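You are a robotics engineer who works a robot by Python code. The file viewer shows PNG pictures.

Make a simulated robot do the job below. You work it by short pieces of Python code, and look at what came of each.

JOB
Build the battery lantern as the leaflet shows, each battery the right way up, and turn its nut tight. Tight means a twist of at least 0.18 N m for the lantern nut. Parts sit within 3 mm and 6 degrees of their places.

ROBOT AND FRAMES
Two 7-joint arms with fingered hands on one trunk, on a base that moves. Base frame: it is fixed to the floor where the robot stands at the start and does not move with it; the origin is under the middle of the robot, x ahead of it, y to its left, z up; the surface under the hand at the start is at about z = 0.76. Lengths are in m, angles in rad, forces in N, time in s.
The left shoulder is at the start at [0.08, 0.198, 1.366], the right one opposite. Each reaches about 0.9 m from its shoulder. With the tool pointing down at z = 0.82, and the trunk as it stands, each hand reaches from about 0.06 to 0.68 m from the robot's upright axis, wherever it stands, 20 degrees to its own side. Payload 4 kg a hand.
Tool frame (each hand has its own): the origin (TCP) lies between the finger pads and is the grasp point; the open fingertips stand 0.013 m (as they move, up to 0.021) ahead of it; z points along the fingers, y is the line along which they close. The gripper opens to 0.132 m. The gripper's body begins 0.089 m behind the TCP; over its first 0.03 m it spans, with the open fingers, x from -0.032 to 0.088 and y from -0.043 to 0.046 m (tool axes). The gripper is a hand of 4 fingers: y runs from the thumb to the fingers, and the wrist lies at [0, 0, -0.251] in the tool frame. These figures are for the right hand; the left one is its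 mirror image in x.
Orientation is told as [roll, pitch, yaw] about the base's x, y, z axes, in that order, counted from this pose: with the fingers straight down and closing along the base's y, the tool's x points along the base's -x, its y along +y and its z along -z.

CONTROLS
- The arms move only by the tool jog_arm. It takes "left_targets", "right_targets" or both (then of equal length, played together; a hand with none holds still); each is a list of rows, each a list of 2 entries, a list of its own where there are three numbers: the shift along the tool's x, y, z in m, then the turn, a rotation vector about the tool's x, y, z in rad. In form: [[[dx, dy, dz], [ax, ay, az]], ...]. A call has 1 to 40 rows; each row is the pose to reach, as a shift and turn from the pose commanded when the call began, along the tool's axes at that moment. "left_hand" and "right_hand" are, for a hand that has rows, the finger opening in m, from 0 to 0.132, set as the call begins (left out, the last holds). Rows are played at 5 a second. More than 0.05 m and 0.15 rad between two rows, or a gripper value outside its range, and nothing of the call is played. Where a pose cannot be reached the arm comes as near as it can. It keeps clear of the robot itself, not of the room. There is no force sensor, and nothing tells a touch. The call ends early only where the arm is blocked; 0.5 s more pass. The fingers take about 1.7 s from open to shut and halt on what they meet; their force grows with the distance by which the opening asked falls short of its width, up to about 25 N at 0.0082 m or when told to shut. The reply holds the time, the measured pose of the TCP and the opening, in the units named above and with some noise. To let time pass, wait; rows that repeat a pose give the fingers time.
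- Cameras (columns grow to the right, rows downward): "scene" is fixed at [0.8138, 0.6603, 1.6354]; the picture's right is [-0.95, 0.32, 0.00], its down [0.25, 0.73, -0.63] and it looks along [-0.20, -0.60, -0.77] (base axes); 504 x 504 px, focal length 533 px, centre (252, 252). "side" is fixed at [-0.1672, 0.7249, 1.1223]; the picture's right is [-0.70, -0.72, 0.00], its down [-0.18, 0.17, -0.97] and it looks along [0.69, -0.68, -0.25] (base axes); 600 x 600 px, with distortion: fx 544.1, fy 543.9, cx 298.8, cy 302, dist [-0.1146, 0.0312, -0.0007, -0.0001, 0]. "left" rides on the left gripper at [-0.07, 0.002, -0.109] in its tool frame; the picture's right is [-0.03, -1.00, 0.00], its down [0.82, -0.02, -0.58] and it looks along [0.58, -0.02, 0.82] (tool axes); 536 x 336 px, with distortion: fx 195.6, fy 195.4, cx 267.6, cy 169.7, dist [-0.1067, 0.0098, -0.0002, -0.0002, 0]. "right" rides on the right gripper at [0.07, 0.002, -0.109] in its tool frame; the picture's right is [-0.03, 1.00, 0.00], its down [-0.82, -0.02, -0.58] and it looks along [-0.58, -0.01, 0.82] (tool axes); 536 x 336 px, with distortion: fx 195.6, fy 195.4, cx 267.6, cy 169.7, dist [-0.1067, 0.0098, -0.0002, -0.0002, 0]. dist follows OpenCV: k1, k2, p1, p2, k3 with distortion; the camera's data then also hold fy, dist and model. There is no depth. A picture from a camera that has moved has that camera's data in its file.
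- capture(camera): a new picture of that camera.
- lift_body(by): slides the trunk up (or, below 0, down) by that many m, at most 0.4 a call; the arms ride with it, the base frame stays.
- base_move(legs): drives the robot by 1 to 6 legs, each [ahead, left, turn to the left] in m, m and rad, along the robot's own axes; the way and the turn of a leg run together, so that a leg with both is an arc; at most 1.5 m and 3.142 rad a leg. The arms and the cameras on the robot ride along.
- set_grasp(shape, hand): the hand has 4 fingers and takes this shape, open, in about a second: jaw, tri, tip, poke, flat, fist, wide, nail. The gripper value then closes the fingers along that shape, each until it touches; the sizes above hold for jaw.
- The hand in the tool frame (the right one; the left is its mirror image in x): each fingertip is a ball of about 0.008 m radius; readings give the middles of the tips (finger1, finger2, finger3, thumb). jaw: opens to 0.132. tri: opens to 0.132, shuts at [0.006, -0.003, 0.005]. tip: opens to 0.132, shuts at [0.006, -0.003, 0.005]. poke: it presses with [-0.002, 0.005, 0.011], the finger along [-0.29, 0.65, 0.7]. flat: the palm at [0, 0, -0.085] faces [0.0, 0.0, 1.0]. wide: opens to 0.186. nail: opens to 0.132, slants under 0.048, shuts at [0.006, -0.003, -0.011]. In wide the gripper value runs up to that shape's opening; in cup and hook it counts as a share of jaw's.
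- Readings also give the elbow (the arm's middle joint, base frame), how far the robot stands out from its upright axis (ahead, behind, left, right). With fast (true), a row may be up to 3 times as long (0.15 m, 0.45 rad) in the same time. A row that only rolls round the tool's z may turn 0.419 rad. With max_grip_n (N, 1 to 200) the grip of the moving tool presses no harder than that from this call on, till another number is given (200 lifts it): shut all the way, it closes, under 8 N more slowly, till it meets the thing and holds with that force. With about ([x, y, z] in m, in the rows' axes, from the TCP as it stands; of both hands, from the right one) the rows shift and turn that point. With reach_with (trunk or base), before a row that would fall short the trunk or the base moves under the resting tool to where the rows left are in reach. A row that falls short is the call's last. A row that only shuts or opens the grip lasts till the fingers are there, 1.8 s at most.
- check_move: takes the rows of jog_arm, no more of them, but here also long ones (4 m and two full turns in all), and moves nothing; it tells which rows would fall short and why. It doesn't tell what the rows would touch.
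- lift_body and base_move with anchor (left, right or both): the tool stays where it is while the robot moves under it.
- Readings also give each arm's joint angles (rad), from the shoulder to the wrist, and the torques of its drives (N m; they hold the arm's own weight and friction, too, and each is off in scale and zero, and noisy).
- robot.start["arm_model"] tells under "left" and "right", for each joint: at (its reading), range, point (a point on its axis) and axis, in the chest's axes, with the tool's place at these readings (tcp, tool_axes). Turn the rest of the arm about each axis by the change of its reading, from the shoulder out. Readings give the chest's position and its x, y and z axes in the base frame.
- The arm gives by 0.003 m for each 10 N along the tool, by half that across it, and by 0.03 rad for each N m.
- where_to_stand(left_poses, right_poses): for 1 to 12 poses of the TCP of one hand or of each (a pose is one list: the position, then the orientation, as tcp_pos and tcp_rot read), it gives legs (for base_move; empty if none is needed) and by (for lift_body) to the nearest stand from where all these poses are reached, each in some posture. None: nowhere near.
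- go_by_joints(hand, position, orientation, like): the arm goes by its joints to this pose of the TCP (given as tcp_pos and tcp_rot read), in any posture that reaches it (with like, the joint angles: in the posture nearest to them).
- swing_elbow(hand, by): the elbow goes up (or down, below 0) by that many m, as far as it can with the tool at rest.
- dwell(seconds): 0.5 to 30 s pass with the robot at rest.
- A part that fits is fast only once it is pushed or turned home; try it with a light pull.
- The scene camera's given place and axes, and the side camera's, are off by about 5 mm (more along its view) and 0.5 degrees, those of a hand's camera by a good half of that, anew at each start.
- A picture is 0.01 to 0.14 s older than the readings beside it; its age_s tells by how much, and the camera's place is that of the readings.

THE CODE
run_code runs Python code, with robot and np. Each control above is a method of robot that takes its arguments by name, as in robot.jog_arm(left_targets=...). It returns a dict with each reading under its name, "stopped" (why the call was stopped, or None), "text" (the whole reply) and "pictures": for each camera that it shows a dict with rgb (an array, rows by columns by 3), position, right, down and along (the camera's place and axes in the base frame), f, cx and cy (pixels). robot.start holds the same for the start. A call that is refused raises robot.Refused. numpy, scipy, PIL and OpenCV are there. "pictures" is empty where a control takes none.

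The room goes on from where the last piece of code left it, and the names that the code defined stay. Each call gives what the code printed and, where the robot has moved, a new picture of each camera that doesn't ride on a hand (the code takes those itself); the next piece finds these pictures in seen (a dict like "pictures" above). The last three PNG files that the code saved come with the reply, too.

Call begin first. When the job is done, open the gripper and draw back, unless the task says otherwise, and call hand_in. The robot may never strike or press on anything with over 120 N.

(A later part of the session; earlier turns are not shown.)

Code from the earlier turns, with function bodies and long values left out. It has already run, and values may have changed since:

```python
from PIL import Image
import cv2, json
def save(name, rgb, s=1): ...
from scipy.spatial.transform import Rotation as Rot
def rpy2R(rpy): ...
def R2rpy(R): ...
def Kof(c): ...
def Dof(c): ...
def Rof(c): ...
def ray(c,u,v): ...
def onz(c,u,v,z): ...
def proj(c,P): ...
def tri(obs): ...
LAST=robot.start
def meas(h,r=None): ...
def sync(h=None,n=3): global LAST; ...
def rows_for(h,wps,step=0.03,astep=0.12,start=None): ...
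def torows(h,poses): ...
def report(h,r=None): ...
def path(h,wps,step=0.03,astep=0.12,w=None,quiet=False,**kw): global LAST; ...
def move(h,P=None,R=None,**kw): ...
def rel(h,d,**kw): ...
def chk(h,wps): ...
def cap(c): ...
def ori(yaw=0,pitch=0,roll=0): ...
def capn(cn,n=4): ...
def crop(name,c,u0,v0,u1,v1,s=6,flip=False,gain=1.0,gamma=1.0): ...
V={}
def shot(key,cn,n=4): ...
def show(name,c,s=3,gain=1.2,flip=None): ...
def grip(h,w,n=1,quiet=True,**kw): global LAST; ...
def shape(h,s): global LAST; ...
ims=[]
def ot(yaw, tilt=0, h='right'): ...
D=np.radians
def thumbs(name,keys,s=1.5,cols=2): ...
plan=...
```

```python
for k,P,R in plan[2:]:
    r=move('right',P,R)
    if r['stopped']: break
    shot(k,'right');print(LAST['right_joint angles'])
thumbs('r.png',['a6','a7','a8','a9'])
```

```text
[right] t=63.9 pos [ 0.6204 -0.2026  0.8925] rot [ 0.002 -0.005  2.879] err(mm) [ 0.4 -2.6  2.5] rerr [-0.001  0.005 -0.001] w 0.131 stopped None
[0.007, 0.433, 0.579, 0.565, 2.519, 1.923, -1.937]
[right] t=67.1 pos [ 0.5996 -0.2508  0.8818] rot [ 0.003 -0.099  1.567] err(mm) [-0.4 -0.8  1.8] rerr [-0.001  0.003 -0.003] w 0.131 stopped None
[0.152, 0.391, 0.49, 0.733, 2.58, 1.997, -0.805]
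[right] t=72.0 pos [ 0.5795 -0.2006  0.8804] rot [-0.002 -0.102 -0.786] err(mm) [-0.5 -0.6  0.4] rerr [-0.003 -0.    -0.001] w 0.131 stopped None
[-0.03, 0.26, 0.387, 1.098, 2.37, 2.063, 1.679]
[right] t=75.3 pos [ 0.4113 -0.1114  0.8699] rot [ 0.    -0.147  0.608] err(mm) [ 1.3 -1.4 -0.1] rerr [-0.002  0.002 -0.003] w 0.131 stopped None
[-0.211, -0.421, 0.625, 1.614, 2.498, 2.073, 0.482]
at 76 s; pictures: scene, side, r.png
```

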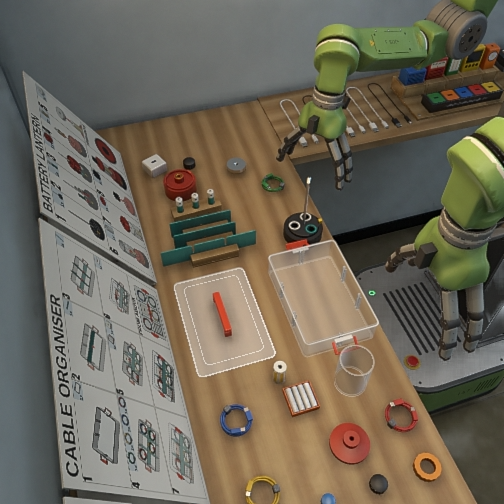

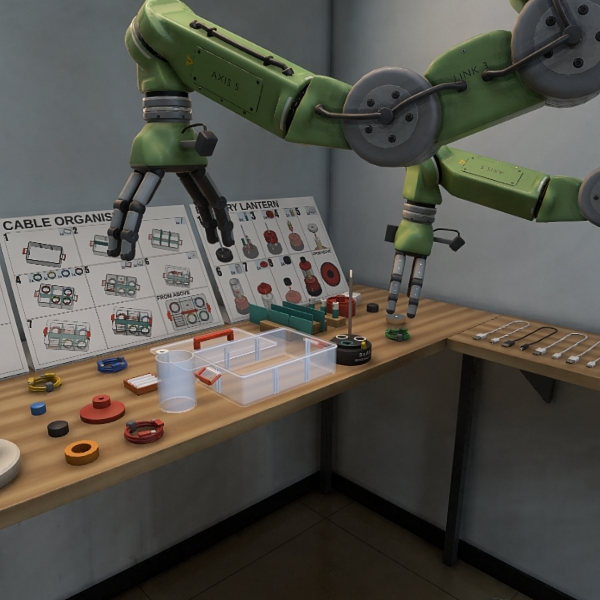

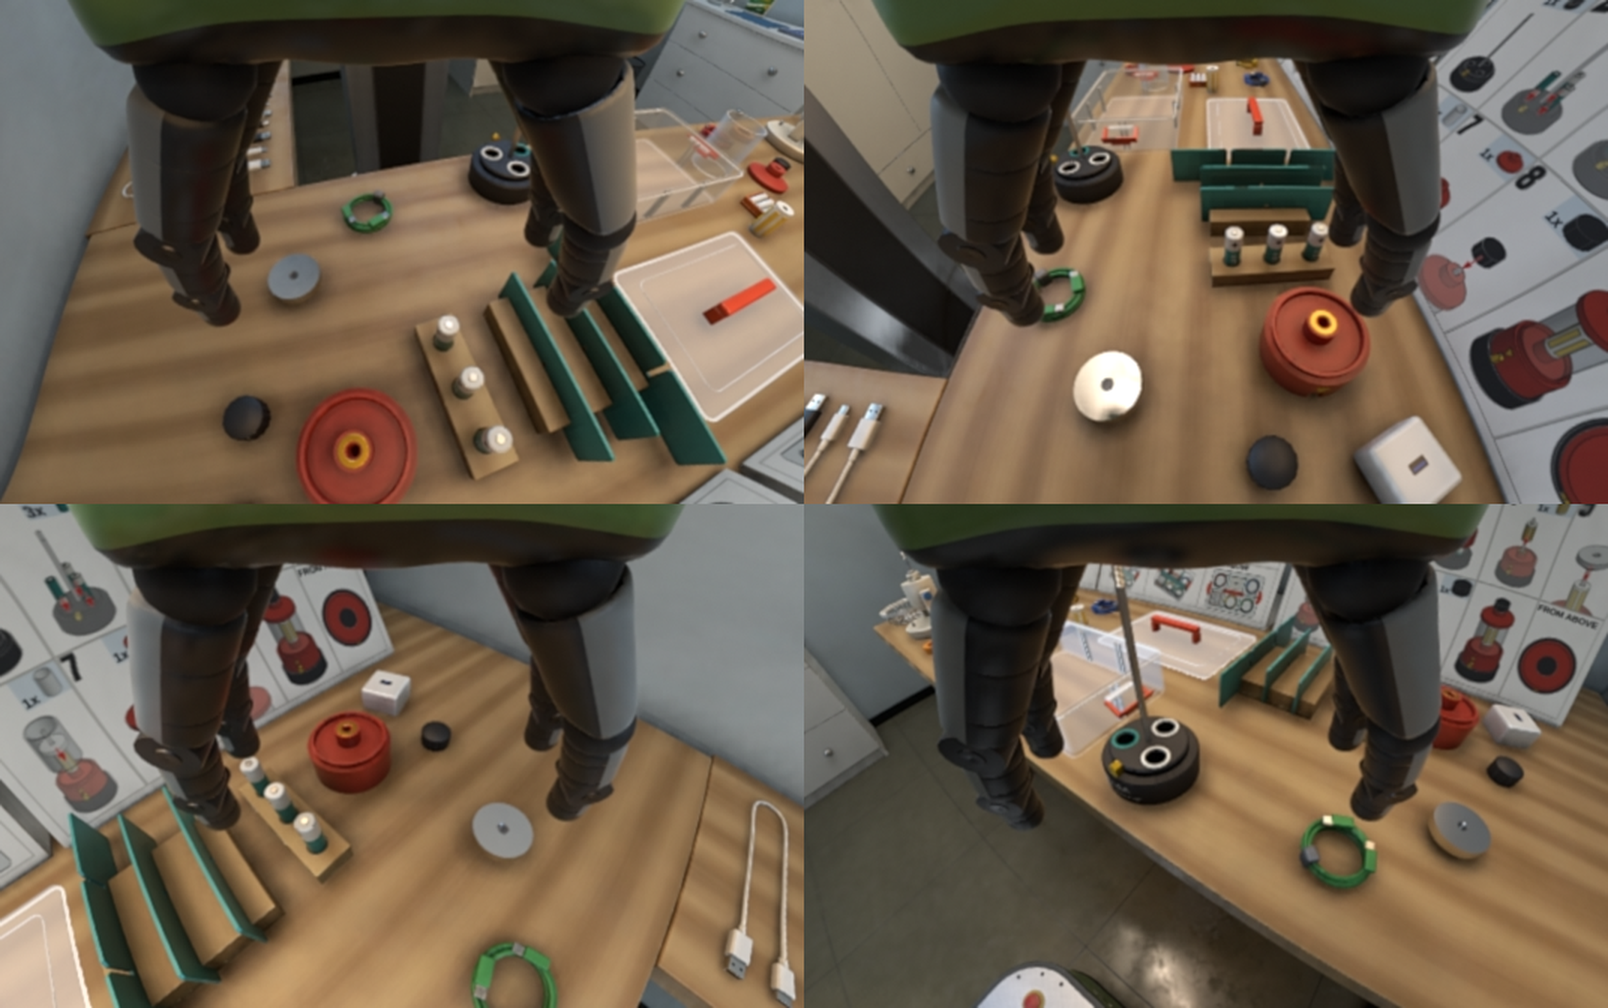

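```python
from scipy.ndimage import map_coordinates, gaussian_filter
from scipy.optimize import least_squares
def fl(x,y,s): return 535.5-x/s,335.5-y/s
man={
'w1':[('a2',188,697,3),('a3',823,480,3),('a4',409,225,1.5),('a5',1216-804,234,1.5),('a9',1163-804,727-504,1.5)],
'w2':[('a2',185,788,3),('a3',746,510,3),('a4',366,222,1.5),('a5',1188-804,210,1.5),('a9',1156-804,756-504,1.5)],
'tl':[('a2',116,773,3),('a5',1226-804,204,1.5),('a9',1125-804,738-504,1.5)],
'hub':[('a1',802,535,3),('a2',775,307,3),('a6',353,451,1.5),('a7',1323-804,323,1.5),('a8',347,729-504,1.5)],
'refl':[('a1',905,976,3),('a2',846,590,3),('a5',923-804,378,1.5),('a6',294,275,1.5),('a7',1107-804,384,1.5),('a8',503,829-504,1.5)],
'b1':[('a1',574,663,3),('a2',602,373,3),('a3',1336,793,3),('a6',448,324,1.5),('a7',1235-804,234,1.5),('a8',306,822-504,1.5)],
'b2':[('a1',588,567,3),('a2',611,322,3),('a3',1423,771,3),('a6',472,377,1.5),('a7',1278-804,232,1.5),('a8',275,791-504,1.5)],
'b3':[('a1',601,488,3),('a2',622,278,3),('a3',1497,750,3),('a6',500,439,1.5),('a7',1322-804,230,1.5),('a8',250,765-504,1.5)],
}
PT={}
for n,o in man.items():
    PT[n],res=tri([(V[k],*fl(x,y,s)) for k,x,y,s in o]);print(n,PT[n],np.round(np.array(res)*1000,1))
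def samp(c,P,order=3):
    sh=P.shape[:-1];uv=proj(c,P.reshape(-1,3)).reshape(-1,2)
    return np.stack([map_coordinates(np.asarray(c['rgb'],float)[:,:,i],[uv[:,1],uv[:,0]],order=order,mode='constant') for i in range(3)],-1).reshape(*sh,3)
def ortho(c,C,half=0.02,n=160):
    # picture: up=+x, left=+y
    g=np.linspace(half,-half,n);X,Y=np.meshgrid(g,g,indexing='ij')
    return samp(c,np.stack([C[0]+X,C[1]+Y,np.full_like(X,C[2])],-1))
keys=['a%d'%i for i in range(1,10)]
rows=[np.hstack([ortho(V[k],PT[n],0.03 if n=='refl' else 0.016,150) for k in keys]) for n in PT]
save('r.png',np.clip(np.vstack(rows)*1.1,0,255))
for k in keys:
    P,R=V[k]['tcp'];print(k,R.T@(V[k]['position']-P),Rof(V[k])[2]@R)
```

```text
w1 [ 0.4799 -0.0262  0.7995] [2.7 1.2 1.9 4.6 5.1]
w2 [ 0.4488 -0.0431  0.8007] [2.9 1.8 2.4 3.4 3.9]
tl [ 0.4511 -0.0073  0.8009] [1.6 4.6 3.5]
hub [ 0.6801 -0.2425  0.8053] [2.1 1.5 5.9 3.2 4.2]
refl [ 0.5348 -0.271   0.7797] [3.1 3.1 4.2 4.5 3.8 4.9]
b1 [ 0.6261 -0.1655  0.8123] [2.6 2.  1.8 5.6 2.4 4.5]
b2 [ 0.6622 -0.1637  0.8122] [2.5 2.5 1.7 5.6 2.9 4.2]
b3 [ 0.6992 -0.1621  0.8115] [2.1 2.3 1.6 5.3 1.9 3.4]
a1 [ 0.0698  0.0016 -0.1075] [-0.5765 -0.0147  0.8169]
a2 [ 0.071   0.0019 -0.1086] [-0.5775 -0.0161  0.8162]
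a3 [ 0.0692  0.0014 -0.1069] [-0.5788 -0.0144  0.8154]
a4 [ 0.0692  0.001  -0.1083] [-0.5778 -0.0122  0.8161]
a5 [ 0.0683  0.0014 -0.1078] [-0.576  -0.0154  0.8173]
a6 [ 0.0672  0.0007 -0.1077] [-0.5751 -0.0156  0.818 ]
a7 [ 0.0691  0.0026 -0.1079] [-0.5772 -0.0154  0.8165]
a8 [ 0.0709  0.0028 -0.1091] [-0.5783 -0.0164  0.8157]
a9 [ 0.0697  0.0026 -0.11  ] [-0.5784 -0.0151  0.8156]
at 76 s; pictures: r.png
```

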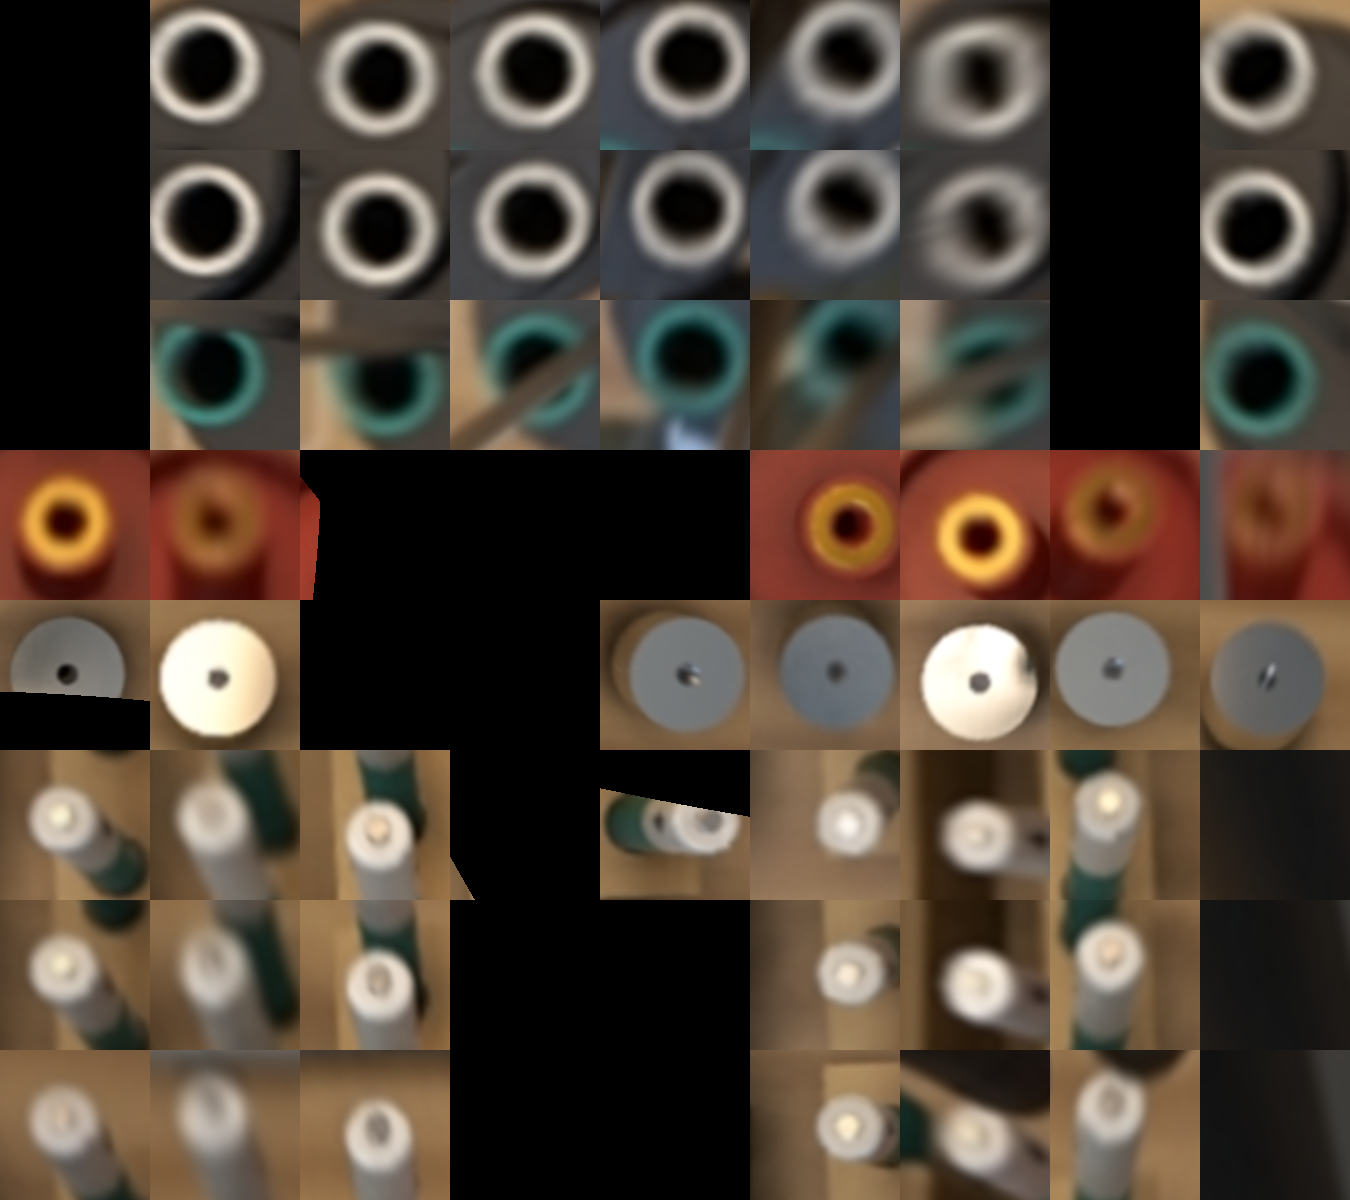

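```python
def circfit(c,C,r,pol=-1,band=0.003,chan=None,angs=None,it=3,fixr=False,verbose=False):
    # pol=-1: bright inside -> dark outside ; 0: any colour edge
    C=np.array(C,float).copy()
    a=np.linspace(0,2*np.pi,72,endpoint=False) if angs is None else np.radians(angs)
    dirs=np.stack([np.cos(a),np.sin(a),0*a],-1)
    for i in range(it):
        t=np.linspace(r-band,r+band,41)
        S=samp(c,C+dirs[:,None,:]*t[None,:,None])
        G=np.gradient(S,axis=1)
        g=np.linalg.norm(G,axis=2) if pol==0 else pol*(G@(np.array(chan,float) if chan is not None else np.ones(3)/3))
        j=g.argmax(1);ok=(j>0)&(j<40)&(S.min((1,2))>-50)&(S.sum(2).min(1)!=0)
        jj=np.clip(j,1,39);ix=np.arange(len(a))
        den=g[ix,jj-1]-2*g[ix,jj]+g[ix,jj+1];off=0.5*(g[ix,jj-1]-g[ix,jj+1])/np.where(den==0,1,den)
        rr=t[jj]+np.clip(off,-1,1)*(t[1]-t[0]);pts=(C+dirs*rr[:,None])[ok][:,:2]
        if ok.sum()<6: return None
        f=lambda x:(np.linalg.norm(pts-x[:2],axis=1)-(r if fixr else x[2]))*1000
        s=least_squares(f,[C[0],C[1],r],loss='cauchy',f_scale=0.25,x_scale=1e-3)
        C[:2]=s.x[:2];r=r if fixr else s.x[2];band=max(band*0.7,0.0015)
    return C,r,float(np.median(np.abs(s.fun))),int(ok.sum())
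OBS=[]
spec={'w1':(0.012,-1,None),'w2':(0.012,-1,None),'tl':(0.012,-1,[-1,1,0.3]),'hub':(0.009,-1,[0,1,0]),'refl':(0.023,0,None),'b1':(0.007,-1,[0,0,1]),'b2':(0.007,-1,[0,0,1]),'b3':(0.007,-1,[0,0,1])}
for n,o in man.items():
    for k,x,y,s in o:
        if n[0]=='b' and k in('a2',): continue
        C0=onz(V[k],*fl(x,y,s),PT[n][2])
        f=circfit(V[k],C0,spec[n][0],spec[n][1],0.0025,spec[n][2])
        if f: 
            print(n,k,f[0],round(f[1]*1000,2),round(f[2],2),f[3],np.round((f[0]-C0)*1000,1)[:2]);OBS.append((n,k,proj(V[k],f[0])))
def corr(c,x,mode):
    if mode=='pic': Rc=Rof(c).T;Pc=np.array(c['position'])
    else:
        P,R=c['tcp'];Rc=R@RC0[c['name']];Pc=P+R@PC0[c['name']]
    Pc=Pc+Rc@x[:3];Rc=Rc@Rot.from_rotvec(x[3:6]).as_matrix()
    d=dict(c);d.update(position=Pc,right=Rc[:,0],down=Rc[:,1],along=Rc[:,2]);return d
RC0={'right':Rot.from_matrix([V[k]['tcp'][1].T@Rof(V[k]).T for k in keys]).mean().as_matrix(),'left':Rot.from_matrix([V[k]['tcp'][1].T@Rof(V[k]).T for k in ['l1','l2']]).mean().as_matrix()}
PC0={'right':np.array([0.07,0.002,-0.109]),'left':np.array([-0.07,0.002,-0.109])}
names=list(PT)
for mode in ['pic','tcp']:
    def res(x):
        cs={k:corr(V[k],x[:6],mode) for k in keys}
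        return np.concatenate([proj(cs[k],x[6+3*names.index(n):9+3*names.index(n)])-uv for n,k,uv in OBS]+[x[:3]/0.003*0.3,x[3:6]/0.005*0.3])
    s=least_squares(res,np.concatenate([np.zeros(6)]+[PT[n] for n in names]),x_scale=1e-3,loss='soft_l1',f_scale=0.4)
    print(mode,'rms px',np.sqrt(np.mean(s.fun[:-6]**2)),s.x[:6]);print(s.x[6:].reshape(-1,3))
    if mode=='pic': sp=s
    else: st=s
```

```text
w1 a2 [ 0.4818 -0.0214  0.7995] 11.97 0.16 72 [0.3 0.9]
w1 a3 [ 0.4792 -0.0271  0.7995] 12.0 0.07 72 [0.1 0.4]
w1 a4 [ 0.4808 -0.0282  0.7995] 12.01 0.11 72 [0.7 0.4]
w1 a5 [ 0.4829 -0.0298  0.7995] 12.06 0.08 72 [-0.6  0.6]
w1 a9 [ 0.4806 -0.0222  0.7995] 12.18 0.18 72 [ 0.9 -1.9]
w2 a2 [ 0.4499 -0.0386  0.8007] 11.84 0.14 72 [0.2 0.4]
w2 a3 [ 0.4479 -0.0441  0.8007] 11.87 0.17 72 [0.5 0.4]
w2 a4 [ 0.4498 -0.045   0.8007] 11.97 0.1 72 [-0.4  0.9]
w2 a5 [ 0.4523 -0.0458  0.8007] 12.08 0.17 72 [0.5 0.1]
w2 a9 [ 0.4481 -0.0389  0.8007] 11.96 0.18 72 [-0.7 -0.3]
tl a2 [ 0.452  -0.0037  0.8009] 11.86 0.25 66 [0.4 1.2]
tl a5 [ 0.4546 -0.011   0.8009] 12.04 0.14 72 [-0.2  0.9]
tl a9 [ 0.4501 -0.004   0.8009] 12.04 0.2 72 [-0.1 -0.6]
hub a1 [ 0.6808 -0.2404  0.8053] 8.95 0.2 68 [ 0.8 -0.1]
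hub a2 [ 0.6818 -0.2405  0.8053] 11.12 0.33 66 [0.6 0.5]
hub a6 [ 0.6799 -0.248   0.8053] 9.02 0.08 72 [-0.1  0.4]
hub a7 [ 0.6774 -0.2436  0.8053] 8.96 0.1 72 [0.6 0.7]
hub a8 [ 0.6831 -0.2399  0.8053] 10.59 0.17 61 [ 0.1 -0.5]
refl a1 [ 0.535  -0.2681  0.7797] 22.88 0.08 44 [-0.1 -0.1]
refl a2 [ 0.5333 -0.2682  0.7797] 23.28 0.09 72 [0.3 0.1]
refl a5 [ 0.5348 -0.2758  0.7797] 23.05 0.08 72 [0.2 0.8]
refl a6 [ 0.5359 -0.2758  0.7797] 22.83 0.13 72 [ 0.4 -0.3]
refl a7 [ 0.5317 -0.2728  0.7797] 23.14 0.08 70 [ 0.4 -0.1]
refl a8 [ 0.5371 -0.266   0.7797] 22.97 0.1 72 [ 0.2 -0.1]
b1 a1 [ 0.6273 -0.1628  0.8123] 6.86 0.13 72 [-0.2  0.2]
b1 a3 [ 0.6238 -0.1665  0.8123] 7.08 0.07 72 [-0.2  0.2]
b1 a6 [ 0.6264 -0.1707  0.8123] 6.73 0.12 72 [0.8 0.5]
b1 a7 [ 0.6237 -0.1662  0.8123] 7.23 0.06 72 [-0.3  1.2]
b1 a8 [ 0.6304 -0.1616  0.8123] 6.88 0.13 72 [0.8 0.7]
b2 a1 [ 0.6635 -0.1611  0.8122] 6.96 0.08 72 [-0.6  0.3]
b2 a3 [ 0.6598 -0.1648  0.8122] 7.18 0.08 72 [-0.3  0. ]
b2 a6 [ 0.6626 -0.1692  0.8122] 6.74 0.2 72 [0.6 0.2]
b2 a7 [ 0.66   -0.1643  0.8122] 7.22 0.09 72 [0.7 1.6]
b2 a8 [ 0.6664 -0.1604  0.8122] 6.94 0.09 72 [0.7 0.3]
b3 a1 [ 0.6999 -0.1596  0.8115] 7.12 0.15 72 [-0.6  0.3]
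b3 a3 [ 0.6966 -0.1628  0.8115] 7.12 0.13 72 [-0.1 -0. ]
b3 a6 [ 0.6987 -0.1675  0.8115] 6.97 0.1 72 [0.2 0. ]
b3 a7 [ 0.6961 -0.1622  0.8115] 7.12 0.21 72 [-1.   1.6]
b3 a8 [ 0.7028 -0.1591  0.8115] 7.19 0.21 72 [1.1 0.2]
pic rms px 0.4156477300063337 [-0.0028 -0.0011  0.0033  0.0027 -0.0064  0.0032]
[[ 0.4838 -0.0254  0.7955]
 [ 0.452  -0.0411  0.7955]
 [ 0.4543 -0.006   0.7958]
 [ 0.6804 -0.2443  0.8028]
 [ 0.5348 -0.2716  0.7743]
 [ 0.6277 -0.1665  0.8091]
 [ 0.6637 -0.1651  0.8091]
 [ 0.6997 -0.1637  0.8089]]
tcp rms px 0.4695248554869218 [-0.0045  0.0004  0.0006 -0.0033 -0.0001  0.0008]
[[ 0.4836 -0.026   0.8001]
 [ 0.4519 -0.0419  0.8001]
 [ 0.454  -0.007   0.8004]
 [ 0.6816 -0.2448  0.8075]
 [ 0.536  -0.2724  0.7796]
 [ 0.6284 -0.1668  0.8134]
 [ 0.6647 -0.1653  0.8131]
 [ 0.7007 -0.1638  0.8129]]
at 76 s; pictures: none, as the robot has not moved
```

```python
cm={'a1':([0.63,-0.24,0.89],ot(0)),'a2':([0.5,-0.25,0.88],ot(0)),'a3':([0.47,-0.115,0.88],ot(np.pi/2,0.1))}
for k,P,R in plan: cm[k]=(P,R)
for k in keys: V[k]['cmd']=(np.array(cm[k][0]),cm[k][1])
def nomR(h):
    if h=='right': M=np.array([[-0.03,1,0],[-0.82,-0.02,-0.58],[-0.58,-0.01,0.82]])
    return M.T
print(RC0['right'].T)
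for k in keys:
    c=V[k];Rt=Rof(c).T@RC0['right'].T;Pt=c['position']-Rt@PC0['right'];Pc,Rc=c['cmd'];Pm,Rm=c['tcp']
    print(k,'pic-cmd',np.round((Pt-Pc)*1e3,1),np.round(Rot.from_matrix(Rt@Rc.T).as_rotvec()*1e3,1),'read-cmd',np.round((Pm-Pc)*1e3,1),np.round(Rot.from_matrix(Rm@Rc.T).as_rotvec()*1e3,1))
def corr(c,x,mode):
    if mode=='pic': Rc=Rof(c).T;Pc=np.array(c['position'])
    else:
        P,R=c[mode];Rc=R@RC0[c['name']];Pc=P+R@PC0[c['name']]
    Pc=Pc+Rc@x[:3];Rc=Rc@Rot.from_rotvec(x[3:6]).as_matrix()
    d=dict(c);d.update(position=Pc,right=Rc[:,0],down=Rc[:,1],along=Rc[:,2]);return d
OBS=[o for o in OBS if not(o[0]=='hub' and o[1] in('a2','a8'))]
for mode in ['pic','tcp','cmd']:
    def res(x):
        cs={k:corr(V[k],x[:6],mode) for k in keys}
        return np.concatenate([proj(cs[k],x[6+3*names.index(n):9+3*names.index(n)])-uv for n,k,uv in OBS]+[x[:3]/0.003*0.3,x[3:6]/0.005*0.3])
    s=least_squares(res,np.concatenate([np.zeros(6)]+[PT[n] for n in names]),x_scale=1e-3,loss='soft_l1',f_scale=0.4)
    print(mode,'rms px',np.sqrt(np.mean(s.fun[:-6]**2)),s.x[:6], 'tool',RC0['right']@s.x[:3]);print(s.x[6:].reshape(-1,3))
    e=s.fun[:-6].reshape(-1,2)
    print({k:np.round(np.mean([ee for ee,o in zip(e,OBS) if o[1]==k],0),2).tolist() for k in keys})
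```

```text
[[-0.0255  0.9997  0.0004]
 [-0.8161 -0.0206 -0.5775]
 [-0.5773 -0.015   0.8164]]
a1 pic-cmd [0.4 0.1 0.7] [ 2.3 -0.1 -2.9] read-cmd [0.3 0.4 2.3] [ 2. -1. -3.]
a2 pic-cmd [-1.2 -0.6  2.6] [ 1.6 -1.3 -4.3] read-cmd [-0.2 -0.4  3. ] [ 2. -1. -3.]
a3 pic-cmd [-1.2 -0.3  0.3] [ 1.8 -5.8  2.5] read-cmd [-1.7 -1.5  2.2] [ 0.  -6.   1.6]
a4 pic-cmd [0.  0.8 1.1] [ 1.4 -2.7 -0.6] read-cmd [ 0.  -0.3  1.7] [ 2.  -4.7 -2.7]
a5 pic-cmd [-2.4 -0.8  1.1] [-3.9  1.6 -3.2] read-cmd [-1.1 -1.8  2.4] [-2.4  2.7 -0.8]
a6 pic-cmd [-2.1 -0.5  0.8] [-3.6  1.3 -1.5] read-cmd [ 0.  -2.5  2.3] [-3.1  3.9 -0.8]
a7 pic-cmd [-1.   0.2  1.1] [-0.2  2.6  0.6] read-cmd [-0.5 -0.8  2.1] [ 0.   4.  -0.4]
a8 pic-cmd [-0.6  0.4  0.6] [-1.9  1.5  1.6] read-cmd [-0.5 -0.6  0.5] [-0.7  2.1  3.2]
a9 pic-cmd [ 0.9 -0.9  0.5] [-0.9  0.2 -2.1] read-cmd [ 1.  -1.6 -0.6] [-0.3  2.2 -3.7]
pic rms px 0.39169104803052784 [-0.0026 -0.0008  0.0037  0.005  -0.0075  0.0036] tool [-0.0014 -0.0027  0.0035]
[[ 0.4839 -0.0255  0.7952]
 [ 0.4522 -0.0411  0.7952]
 [ 0.4545 -0.006   0.7954]
 [ 0.6802 -0.2444  0.8035]
 [ 0.5347 -0.2716  0.7739]
 [ 0.6277 -0.1665  0.8089]
 [ 0.6637 -0.1652  0.809 ]
 [ 0.6996 -0.1639  0.8088]]
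{'a1': [0.4, -0.04], 'a2': [0.19, 0.17], 'a3': [-0.04, 0.18], 'a4': [0.25, 0.04], 'a5': [-0.21, -0.26], 'a6': [-0.35, -0.01], 'a7': [0.16, -0.33], 'a8': [-0.77, 0.61], 'a9': [0.04, -0.25]}
tcp rms px 0.44257159083917613 [-0.0045  0.0008  0.0002 -0.0027 -0.0003  0.0007] tool [-0.0007 -0.0045 -0.0003]
[[ 0.4837 -0.026   0.8005]
 [ 0.4519 -0.0419  0.8005]
 [ 0.454  -0.007   0.8008]
 [ 0.6816 -0.2448  0.8084]
 [ 0.536  -0.2725  0.78  ]
 [ 0.6284 -0.1669  0.8139]
 [ 0.6647 -0.1653  0.8137]
 [ 0.7007 -0.1639  0.8134]]
{'a1': [-0.08, -0.15], 'a2': [-0.05, -0.02], 'a3': [-0.06, -0.18], 'a4': [0.58, -0.14], 'a5': [-0.05, -0.17], 'a6': [-0.82, 0.26], 'a7': [0.07, -0.51], 'a8': [0.35, 1.06], 'a9': [0.44, 0.48]}
cmd rms px 0.49445058757531507 [-0.0029  0.0067 -0.004   0.0085 -0.0041  0.0021] tool [-0.0031 -0.003  -0.0071]
[[ 0.484  -0.0245  0.8032]
 [ 0.4522 -0.0403  0.8033]
 [ 0.4545 -0.0047  0.803 ]
 [ 0.6816 -0.2437  0.8115]
 [ 0.5358 -0.2716  0.7827]
 [ 0.6285 -0.1663  0.8181]
 [ 0.6645 -0.1648  0.818 ]
 [ 0.7006 -0.1632  0.8177]]
{'a1': [0.59, 0.31], 'a2': [0.2, -0.07], 'a3': [-0.05, 0.18], 'a4': [-1.29, -0.26], 'a5': [-0.19, 0.31], 'a6': [0.21, -0.08], 'a7': [0.13, -0.1], 'a8': [-0.71, -0.04], 'a9': [-1.32, -0.42]}
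at 76 s; pictures: none, as the robot has not moved
```

```python
from PIL import ImageDraw
def toolcam(h,x):
    Rc=RC0[h];Pc=PC0[h]+Rc@x[:3];Rc=Rc@Rot.from_rotvec(x[3:6]).as_matrix()
    c=dict(V['a1'] if h=='right' else V['l1']);c.update(position=Pc,right=Rc[:,0],down=Rc[:,1],along=Rc[:,2]);return c
def zoom(c,u0,v0,u1,v1,s=8,gain=1.0,gamma=1.0,curves=(),pts=(),flip=False,grid=10):
    u0,v0,u1,v1=map(int,(u0,v0,u1,v1))
    uu,vv=np.meshgrid(u0-0.5+(np.arange((u1-u0)*s)+0.5)/s,v0-0.5+(np.arange((v1-v0)*s)+0.5)/s)
    im=cv2.remap(np.asarray(c['rgb'],np.float32),uu.astype(np.float32),vv.astype(np.float32),cv2.INTER_CUBIC)
    im=255*np.clip(im*gain/255,0,1)**gamma
    if flip: im=im[::-1,::-1]
    I=Image.fromarray(im.astype(np.uint8));d=ImageDraw.Draw(I)
    def T(u,v):
        x,y=(u-u0+0.5)*s-0.5,(v-v0+0.5)*s-0.5
        return (I.width-1-x,I.height-1-y) if flip else (x,y)
    if grid:
        for u in range(-(-u0//grid)*grid,u1,grid):
            x,_=T(u,0);d.line([(x,0),(x,7)],fill=(255,255,0));d.text((x+2,7),str(u),fill=(255,255,0))
        for v in range(-(-v0//grid)*grid,v1,grid):
            _,y=T(0,v);d.line([(0,y),(7,y)],fill=(255,255,0));d.text((9,y-5),str(v),fill=(255,255,0))
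    cols=[(0,255,0),(255,0,255),(0,255,255),(255,255,0),(255,80,0),(80,120,255)]
    for i,cv in enumerate(curves):
        for u,v in np.atleast_2d(cv):
            x,y=T(u,v);d.ellipse([x-1,y-1,x+1,y+1],fill=cols[i%6])
    for u,v in pts:
        x,y=T(u,v);d.line([(x-6,y),(x+6,y)],fill=(255,0,0));d.line([(x,y-6),(x,y+6)],fill=(255,0,0))
    return np.array(I)
def ball(c,C,r=0.008,n=36):
    C=np.array(C,float);d=C-c['position'];d/=np.linalg.norm(d);a=np.cross(d,[0.3,0.5,0.81]);a/=np.linalg.norm(a);b=np.cross(d,a)
    t=np.linspace(0,2*np.pi,n,endpoint=False);return proj(c,C+r*(np.outer(np.cos(t),a)+np.outer(np.sin(t),b)))
xm=np.array([-0.0045,0.0008,0.0002,-0.0027,-0.0003,0.0007])
tc=toolcam('right',xm)
move('right',[0.48,-0.26,0.87],ot(0,-0.1))
FT={}
for w in [0.132,0.06,0.02,0.0]:
    grip('right',w);FT[w]=shot('ft%g'%w,'right')
    print(w,FT[w]['tips'].round(4).tolist())
def tipview(w,tc,s=5):
    c=FT[w];cv=[ball(tc,t) for t in c['tips']]
    return zoom(c,130,105,420,200,s,1.3,0.7,cv)
save('r.png',np.vstack([tipview(w,tc) for w in FT][:2]));save('r2.png',np.vstack([tipview(w,tc) for w in FT][2:]))
```

```text
[right] t=77.5 pos [ 0.4789 -0.2622  0.8715] rot [ 0.005  0.099 -0.002] err(mm) [-1.1 -2.2  1.5] rerr [ 0.005 -0.001 -0.002] w 0.131 stopped None
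0.132 [[0.0179, 0.074, 0.0063], [-0.0169, 0.0739, 0.0045], [-0.0175, -0.0738, 0.0056], [0.0187, -0.0736, 0.0048]]
0.06 [[0.018, 0.0384, 0.0053], [-0.0179, 0.0381, 0.0053], [-0.0179, -0.0372, 0.0045], [0.018, -0.038, 0.0046]]
0.02 [[0.017, 0.0185, 0.0051], [-0.0176, 0.0177, 0.0049], [-0.0182, -0.0186, 0.0056], [0.0177, -0.0174, 0.0048]]
0.0 [[0.0179, 0.0052, 0.0043], [-0.0187, 0.0062, 0.0045], [-0.0183, -0.0036, 0.0052], [0.018, -0.0046, 0.004]]
at 85 s; pictures: scene, side, r.png, r2.png
```

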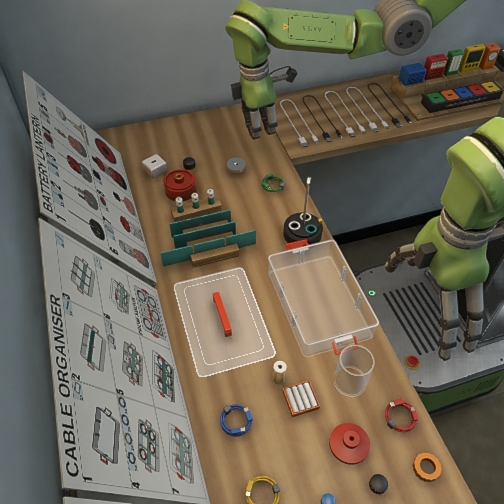

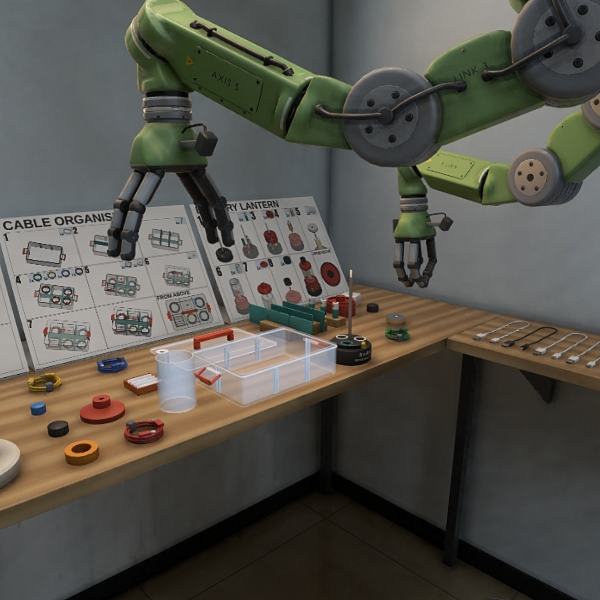

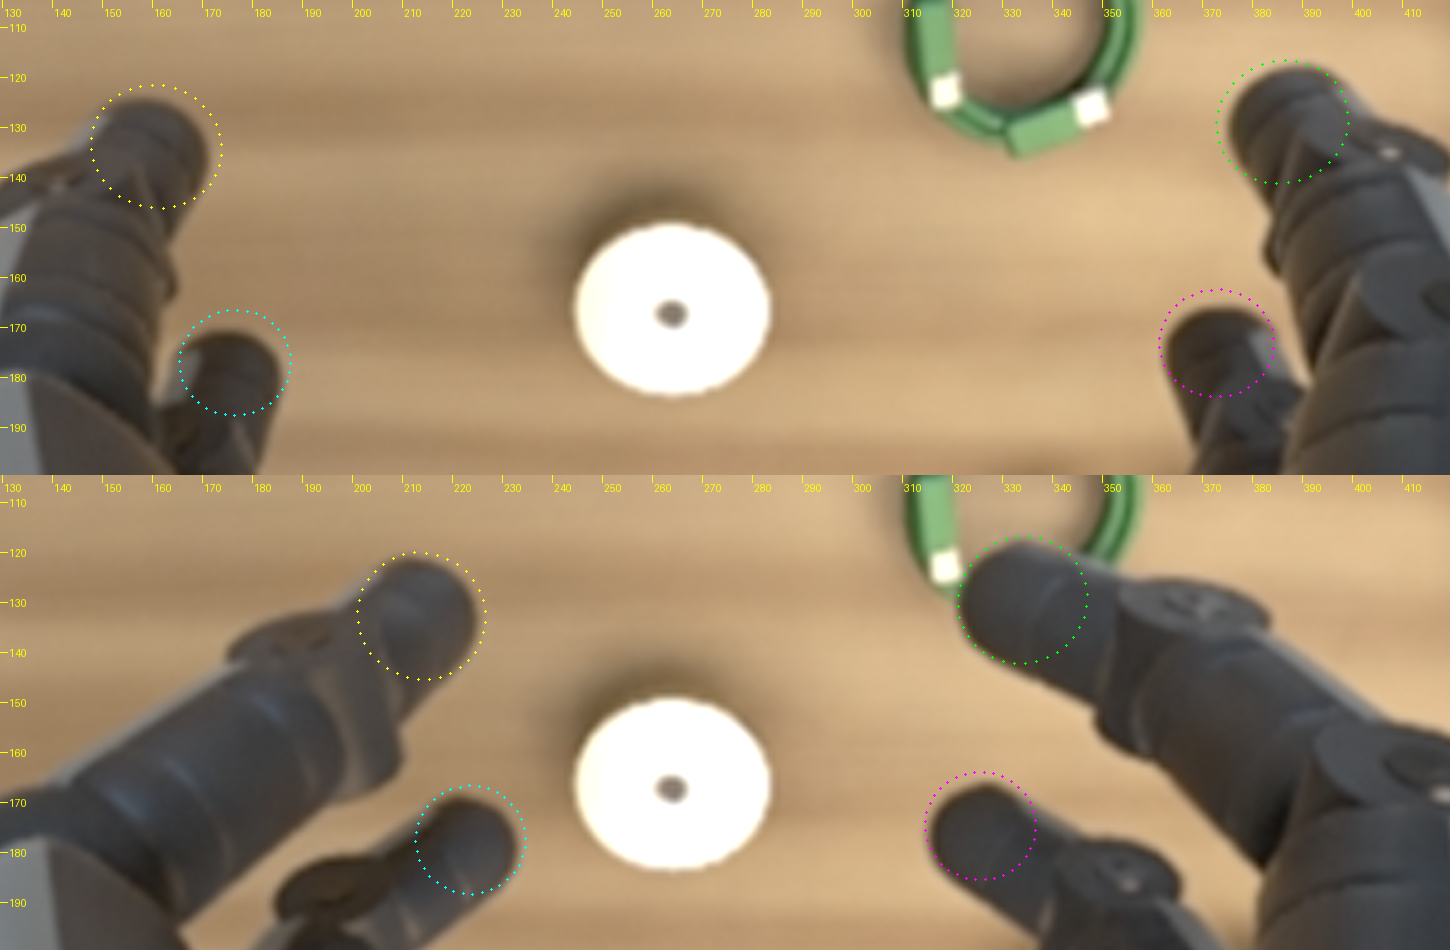

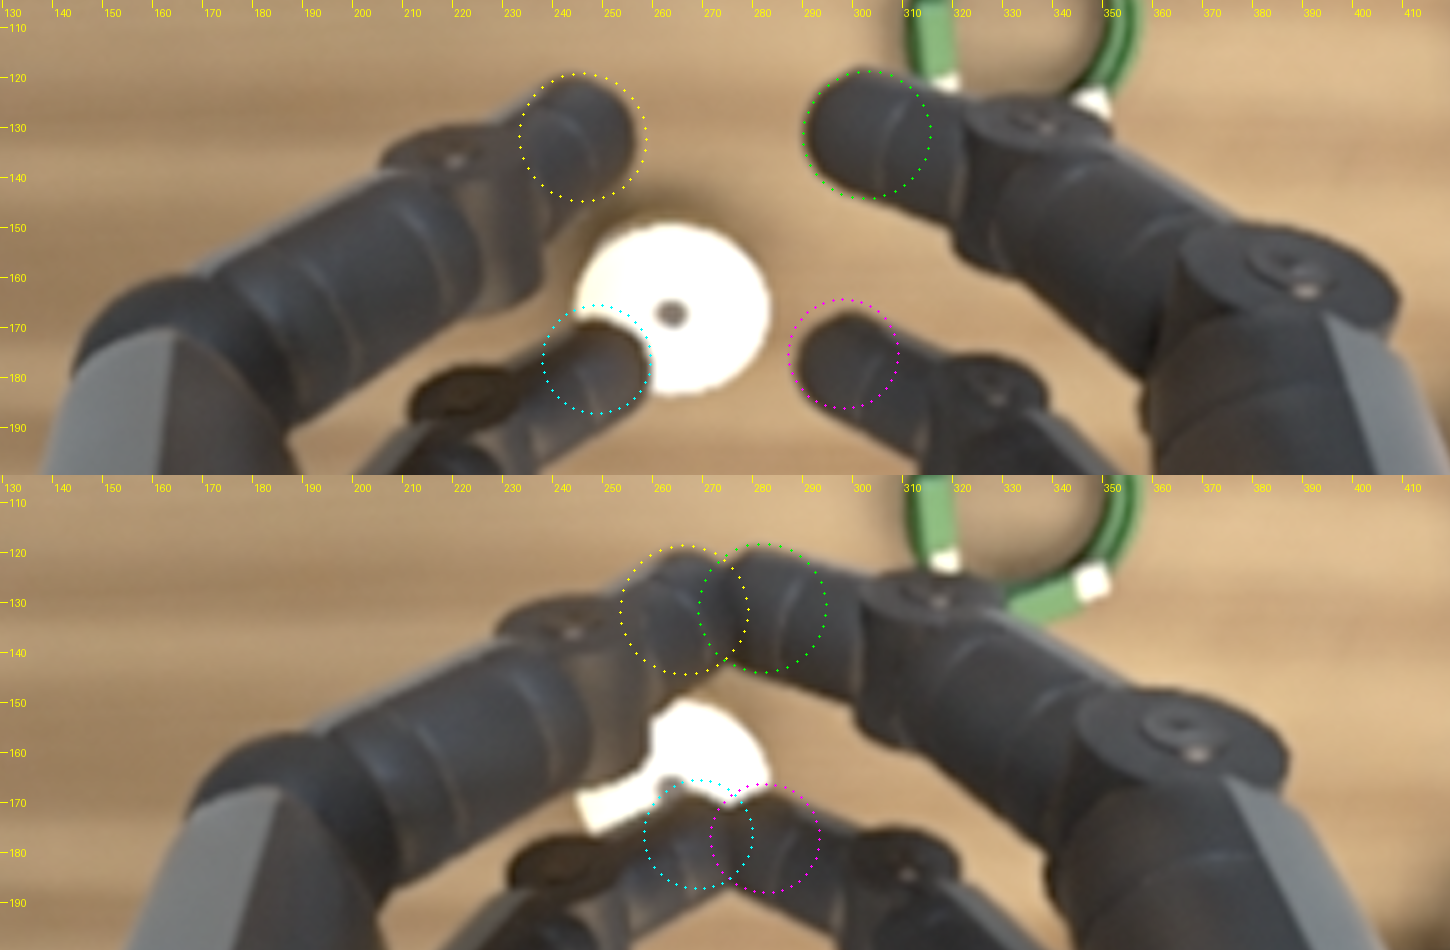

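```python
def avgpose(c):
    h=c['name'];Rt=Rof(c).T@RC0[h].T;Pt=c['position']-Rt@PC0[h]
    U,_,Vt=np.linalg.svd(Rt);Rt=U@Vt
    P,R=c['tcp'];return (P+Pt)/2,Rot.from_matrix([R,Rt]).mean().as_matrix()
def camat(c,x,dp=np.zeros(6)):
    h=c['name'];P,R=avgpose(c);P=P+dp[:3];R=Rot.from_rotvec(dp[3:]).as_matrix()@R
    Rc=R@RC0[h];Pc=P+R@PC0[h]+Rc@x[:3];Rc=Rc@Rot.from_rotvec(x[3:6]).as_matrix()
    d=dict(c);d.update(position=Pc,right=Rc[:,0],down=Rc[:,1],along=Rc[:,2],pose=(P,R));return d
TIPO=[([0.018,-0.018,0.005],(245.3,131.8)),([0.018,0.018,0.005],(302.3,130.3)),([-0.018,-0.018,0.005],(249,178)),([-0.018,0.018,0.005],(298.5,176.5)),
([0.018,-0.038,0.005],(212.5,133)),([0.018,0.038,0.005],(333.5,129.5)),([-0.018,-0.038,0.005],(223,178.7)),([-0.018,0.038,0.005],(325.7,176))]
def res(x):
    nP=3*len(names);cs={k:camat(V[k],x[:6],x[6+nP+6*i:12+nP+6*i]) for i,k in enumerate(keys)}
    tc=toolcam('right',x[:6]);dp=x[6+nP:].reshape(-1,6)
    return np.concatenate([(proj(cs[k],x[6+3*names.index(n):9+3*names.index(n)])-uv)/0.2 for n,k,uv in OBS]+[(proj(tc,P)-uv)/1.2 for P,uv in TIPO]+[x[:3]/0.003,x[3:6]/0.005,(dp[:,:3]/0.0005).ravel(),(dp[:,3:]/0.0015).ravel()])
s=least_squares(res,np.concatenate([xm]+[PT[n] for n in names]+[np.zeros(6*len(keys))]),x_scale=1e-3,loss='soft_l1',f_scale=1.5)
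XM={'right':s.x[:6].copy()};nP=3*len(names)
print(XM,'rms px',0.2*np.sqrt(np.mean(s.fun[:2*len(OBS)]**2)));print(s.fun[2*len(OBS):2*len(OBS)+16]*1.2)
for i,n in enumerate(names): PT[n]=s.x[6+3*i:9+3*i].copy();print(n,PT[n])
print((s.x[6+nP:].reshape(-1,6)*1000).round(1))
C={k:camat(V[k],XM['right'],s.x[6+nP+6*i:12+nP+6*i]) for i,k in enumerate(keys)}
B=(PT['w1']+PT['w2']+PT['tl'])/3;print('base',B,[ (np.linalg.norm((PT[n]-B)[:2]).round(4),np.degrees(np.arctan2(*(PT[n]-B)[[1,0]])).round(1)) for n in('w1','w2','tl')])
def circ(C0,r,z=None,n=48):
    t=np.linspace(0,2*np.pi,n,endpoint=False);return np.stack([C0[0]+r*np.cos(t),C0[1]+r*np.sin(t),np.full(n,C0[2] if z is None else z)],-1)
def around(c,P,hw,hh=None,s=6,**kw):
    u,v=proj(c,P);hh=hh or hw;return zoom(c,int(u)-hw,int(v)-hh,int(u)+hw,int(v)+hh,s,flip=kw.pop('flip',c.get('name') in('left','right')),**kw)
ims=[]
for k in ['a3','a5','a9']:
    c=C[k];ims.append(around(c,[B[0],B[1],0.85],45,100,6,gain=1.3,gamma=0.7,curves=[proj(c,circ(B,0.034)),proj(c,circ(B,0.042,0.79)),proj(c,circ(B,0.042,0.76)),proj(c,circ(B,0.003,0.93,12))]))
save('r.png',np.hstack(ims))
```

```text
{'right': array([-0.0039,  0.0005,  0.0009, -0.0009, -0.0017,  0.001 ])} rms px 0.07445873612697822
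[-0.7285  0.416  -0.4604  0.5744  0.177  -0.4714 -0.1684 -0.0161  0.8162  0.2439 -0.2423  0.9391 -0.7652 -0.6438 -0.2979 -0.1372]
w1 [ 0.4837 -0.0256  0.7992]
w2 [ 0.452  -0.0414  0.7992]
tl [ 0.4541 -0.0062  0.7993]
hub [ 0.681  -0.2441  0.8063]
refl [ 0.5355 -0.2721  0.7784]
b1 [ 0.6278 -0.1668  0.8132]
b2 [ 0.6639 -0.1653  0.8131]
b3 [ 0.6998 -0.1638  0.8129]
[[-0.3  0.3 -0.   0.   0.5  0.7]
 [ 0.2  0.3 -0.2  0.  -0.2 -0.2]
 [ 0.1 -0.2  0.3  0.2  0.2 -2. ]
 [-0.2 -0.3 -0.1 -0.3  0.1  0.2]
 [ 0.2  0.1 -0.5  0.7 -0.3  0.2]
 [ 0.1  0.5  0.3  0.2 -0.1 -0.1]
 [-0.2 -0.3 -0.3 -0.3  0.3 -0.2]
 [ 0.3 -0.8  0.4 -0.5 -0.6  1. ]
 [-0.1  0.1  0.1  0.2  0.   0.2]]
base [ 0.4633 -0.0244  0.7992] [(np.float64(0.0205), np.float64(-3.2)), (np.float64(0.0204), np.float64(-123.6)), (np.float64(0.0203), np.float64(116.7))]
at 85 s; pictures: r.png
```

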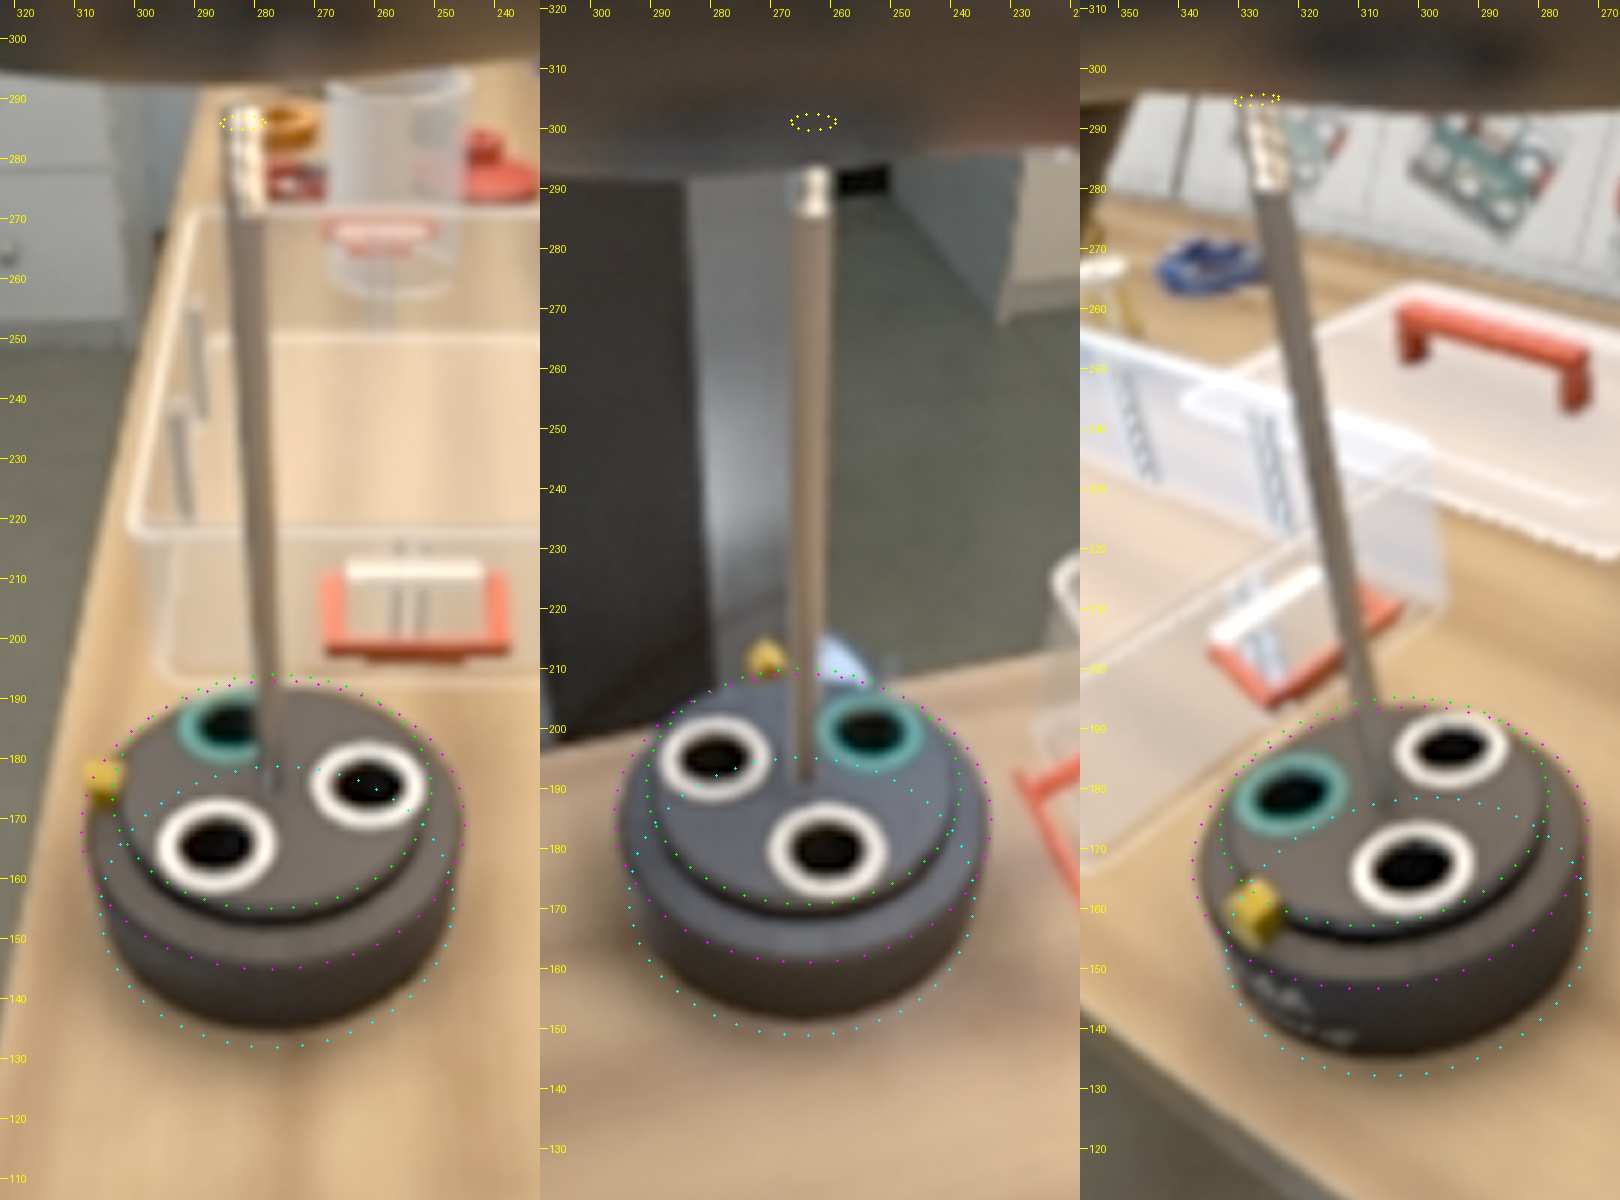

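```python
def onplane(c,u,v,ax,val):
    o,d=ray(c,u,v);return o+d*(val-o[ax])/d[ax]
c=C['a3']
a=onz(c,*fl(718,426,3),0.761);b=onz(c,*fl(960,426,3),0.761);print('box bottom',a,b)
print('box top',onplane(c,*fl(708,353,3),1,a[1]),onplane(c,*fl(983,353,3),1,b[1]))
print('latch end1',tri([(C['a3'],*fl(803,410,3)),(C['a2'],*fl(95,705,3)),(C['a4'],*fl(432,188,1.5)),(C['a9'],*fl(1116-804,715-504,1.5))]))
print('latch end2',tri([(C['a3'],*fl(893,410,3)),(C['a2'],*fl(148,610,3)),(C['a4'],*fl(478,208,1.5))]))
print('div1 near top',tri([(C['a3'],*fl(1158,612,3)),(C['a1'],*fl(378,740,3)),(C['a6'],*fl(515,274,1.5)),(C['a7'],*fl(1202-804,187,1.5))]))
print('div1 far top',tri([(C['a3'],*fl(1455,598,3)),(C['a6'],*fl(612,459,1.5)),(C['a7'],*fl(1333-804,187,1.5))]))
print('div3 near top',tri([(C['a3'],*fl(1027,467,3)),(C['a1'],*fl(168,825,3)),(C['a4'],*fl(513,274,1.5)),(C['a5'],*fl(1250-804,326,1.5))]))
print('holder top corner',tri([(C['a3'],*fl(1228,880,3)),(C['a1'],*fl(645,745,3)),(C['a6'],*fl(417,326,1.5)),(C['a8'],*fl(351,846-504,1.5))]))
ims=[]
for k in ['a1','a7','a8']:
    c=C[k];H=PT['hub'];ims.append(around(c,[H[0],H[1],0.785],44,44,6,gain=1.4,gamma=0.7,curves=[proj(c,circ(H,0.037,0.796)),proj(c,circ(H,0.037,0.761)),proj(c,circ(H,0.009))]))
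ims2=[]
for k in ['a1','a7','a3']:
    c=C[k];H=PT['b1'];ims2.append(around(c,[H[0],H[1],0.795],33,33,8,gain=1.2,gamma=0.8,curves=[proj(c,circ(H,0.007,0.813,20)),proj(c,circ(H,0.007,0.797,20)),proj(c,circ(H,0.007,0.78,20))]))
save('r.png',np.vstack([np.hstack(ims),np.hstack(ims2)]))
```

```text
box bottom [0.4294 0.0521 0.761 ] [0.5664 0.0494 0.761 ]
box top [0.4294 0.0521 0.8102] [0.5684 0.0494 0.8107]
latch end1 (array([0.4763, 0.0262, 0.7949]), [0.0008589020289721341, 0.0021995184180037086, 0.0012415333731476627, 0.0019642915599932262])
latch end2 (array([0.521 , 0.0267, 0.793 ]), [0.00033970797254095, 0.0011806860197520204, 0.0014934961266764638])
div1 near top (array([ 0.6023, -0.0985,  0.8052]), [0.0018291211153104066, 0.0013004023708845032, 0.0012276753158298275, 0.002158542891301354])
div1 far top (array([ 0.7328, -0.1038,  0.8091]), [0.00018065405921021936, 0.0013766239395873727, 0.0012242329264191313])
div3 near top (array([ 0.5693, -0.0303,  0.8092]), [0.0007515435776954992, 0.0001680046116118125, 0.0006078177724844228, 0.0004929531940039244])
holder top corner (array([ 0.6094, -0.183 ,  0.7754]), [0.001252060319364035, 0.0011666697759453216, 0.0014199277476745244, 0.0013123848799216267])
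at 85 s; pictures: r.png
```

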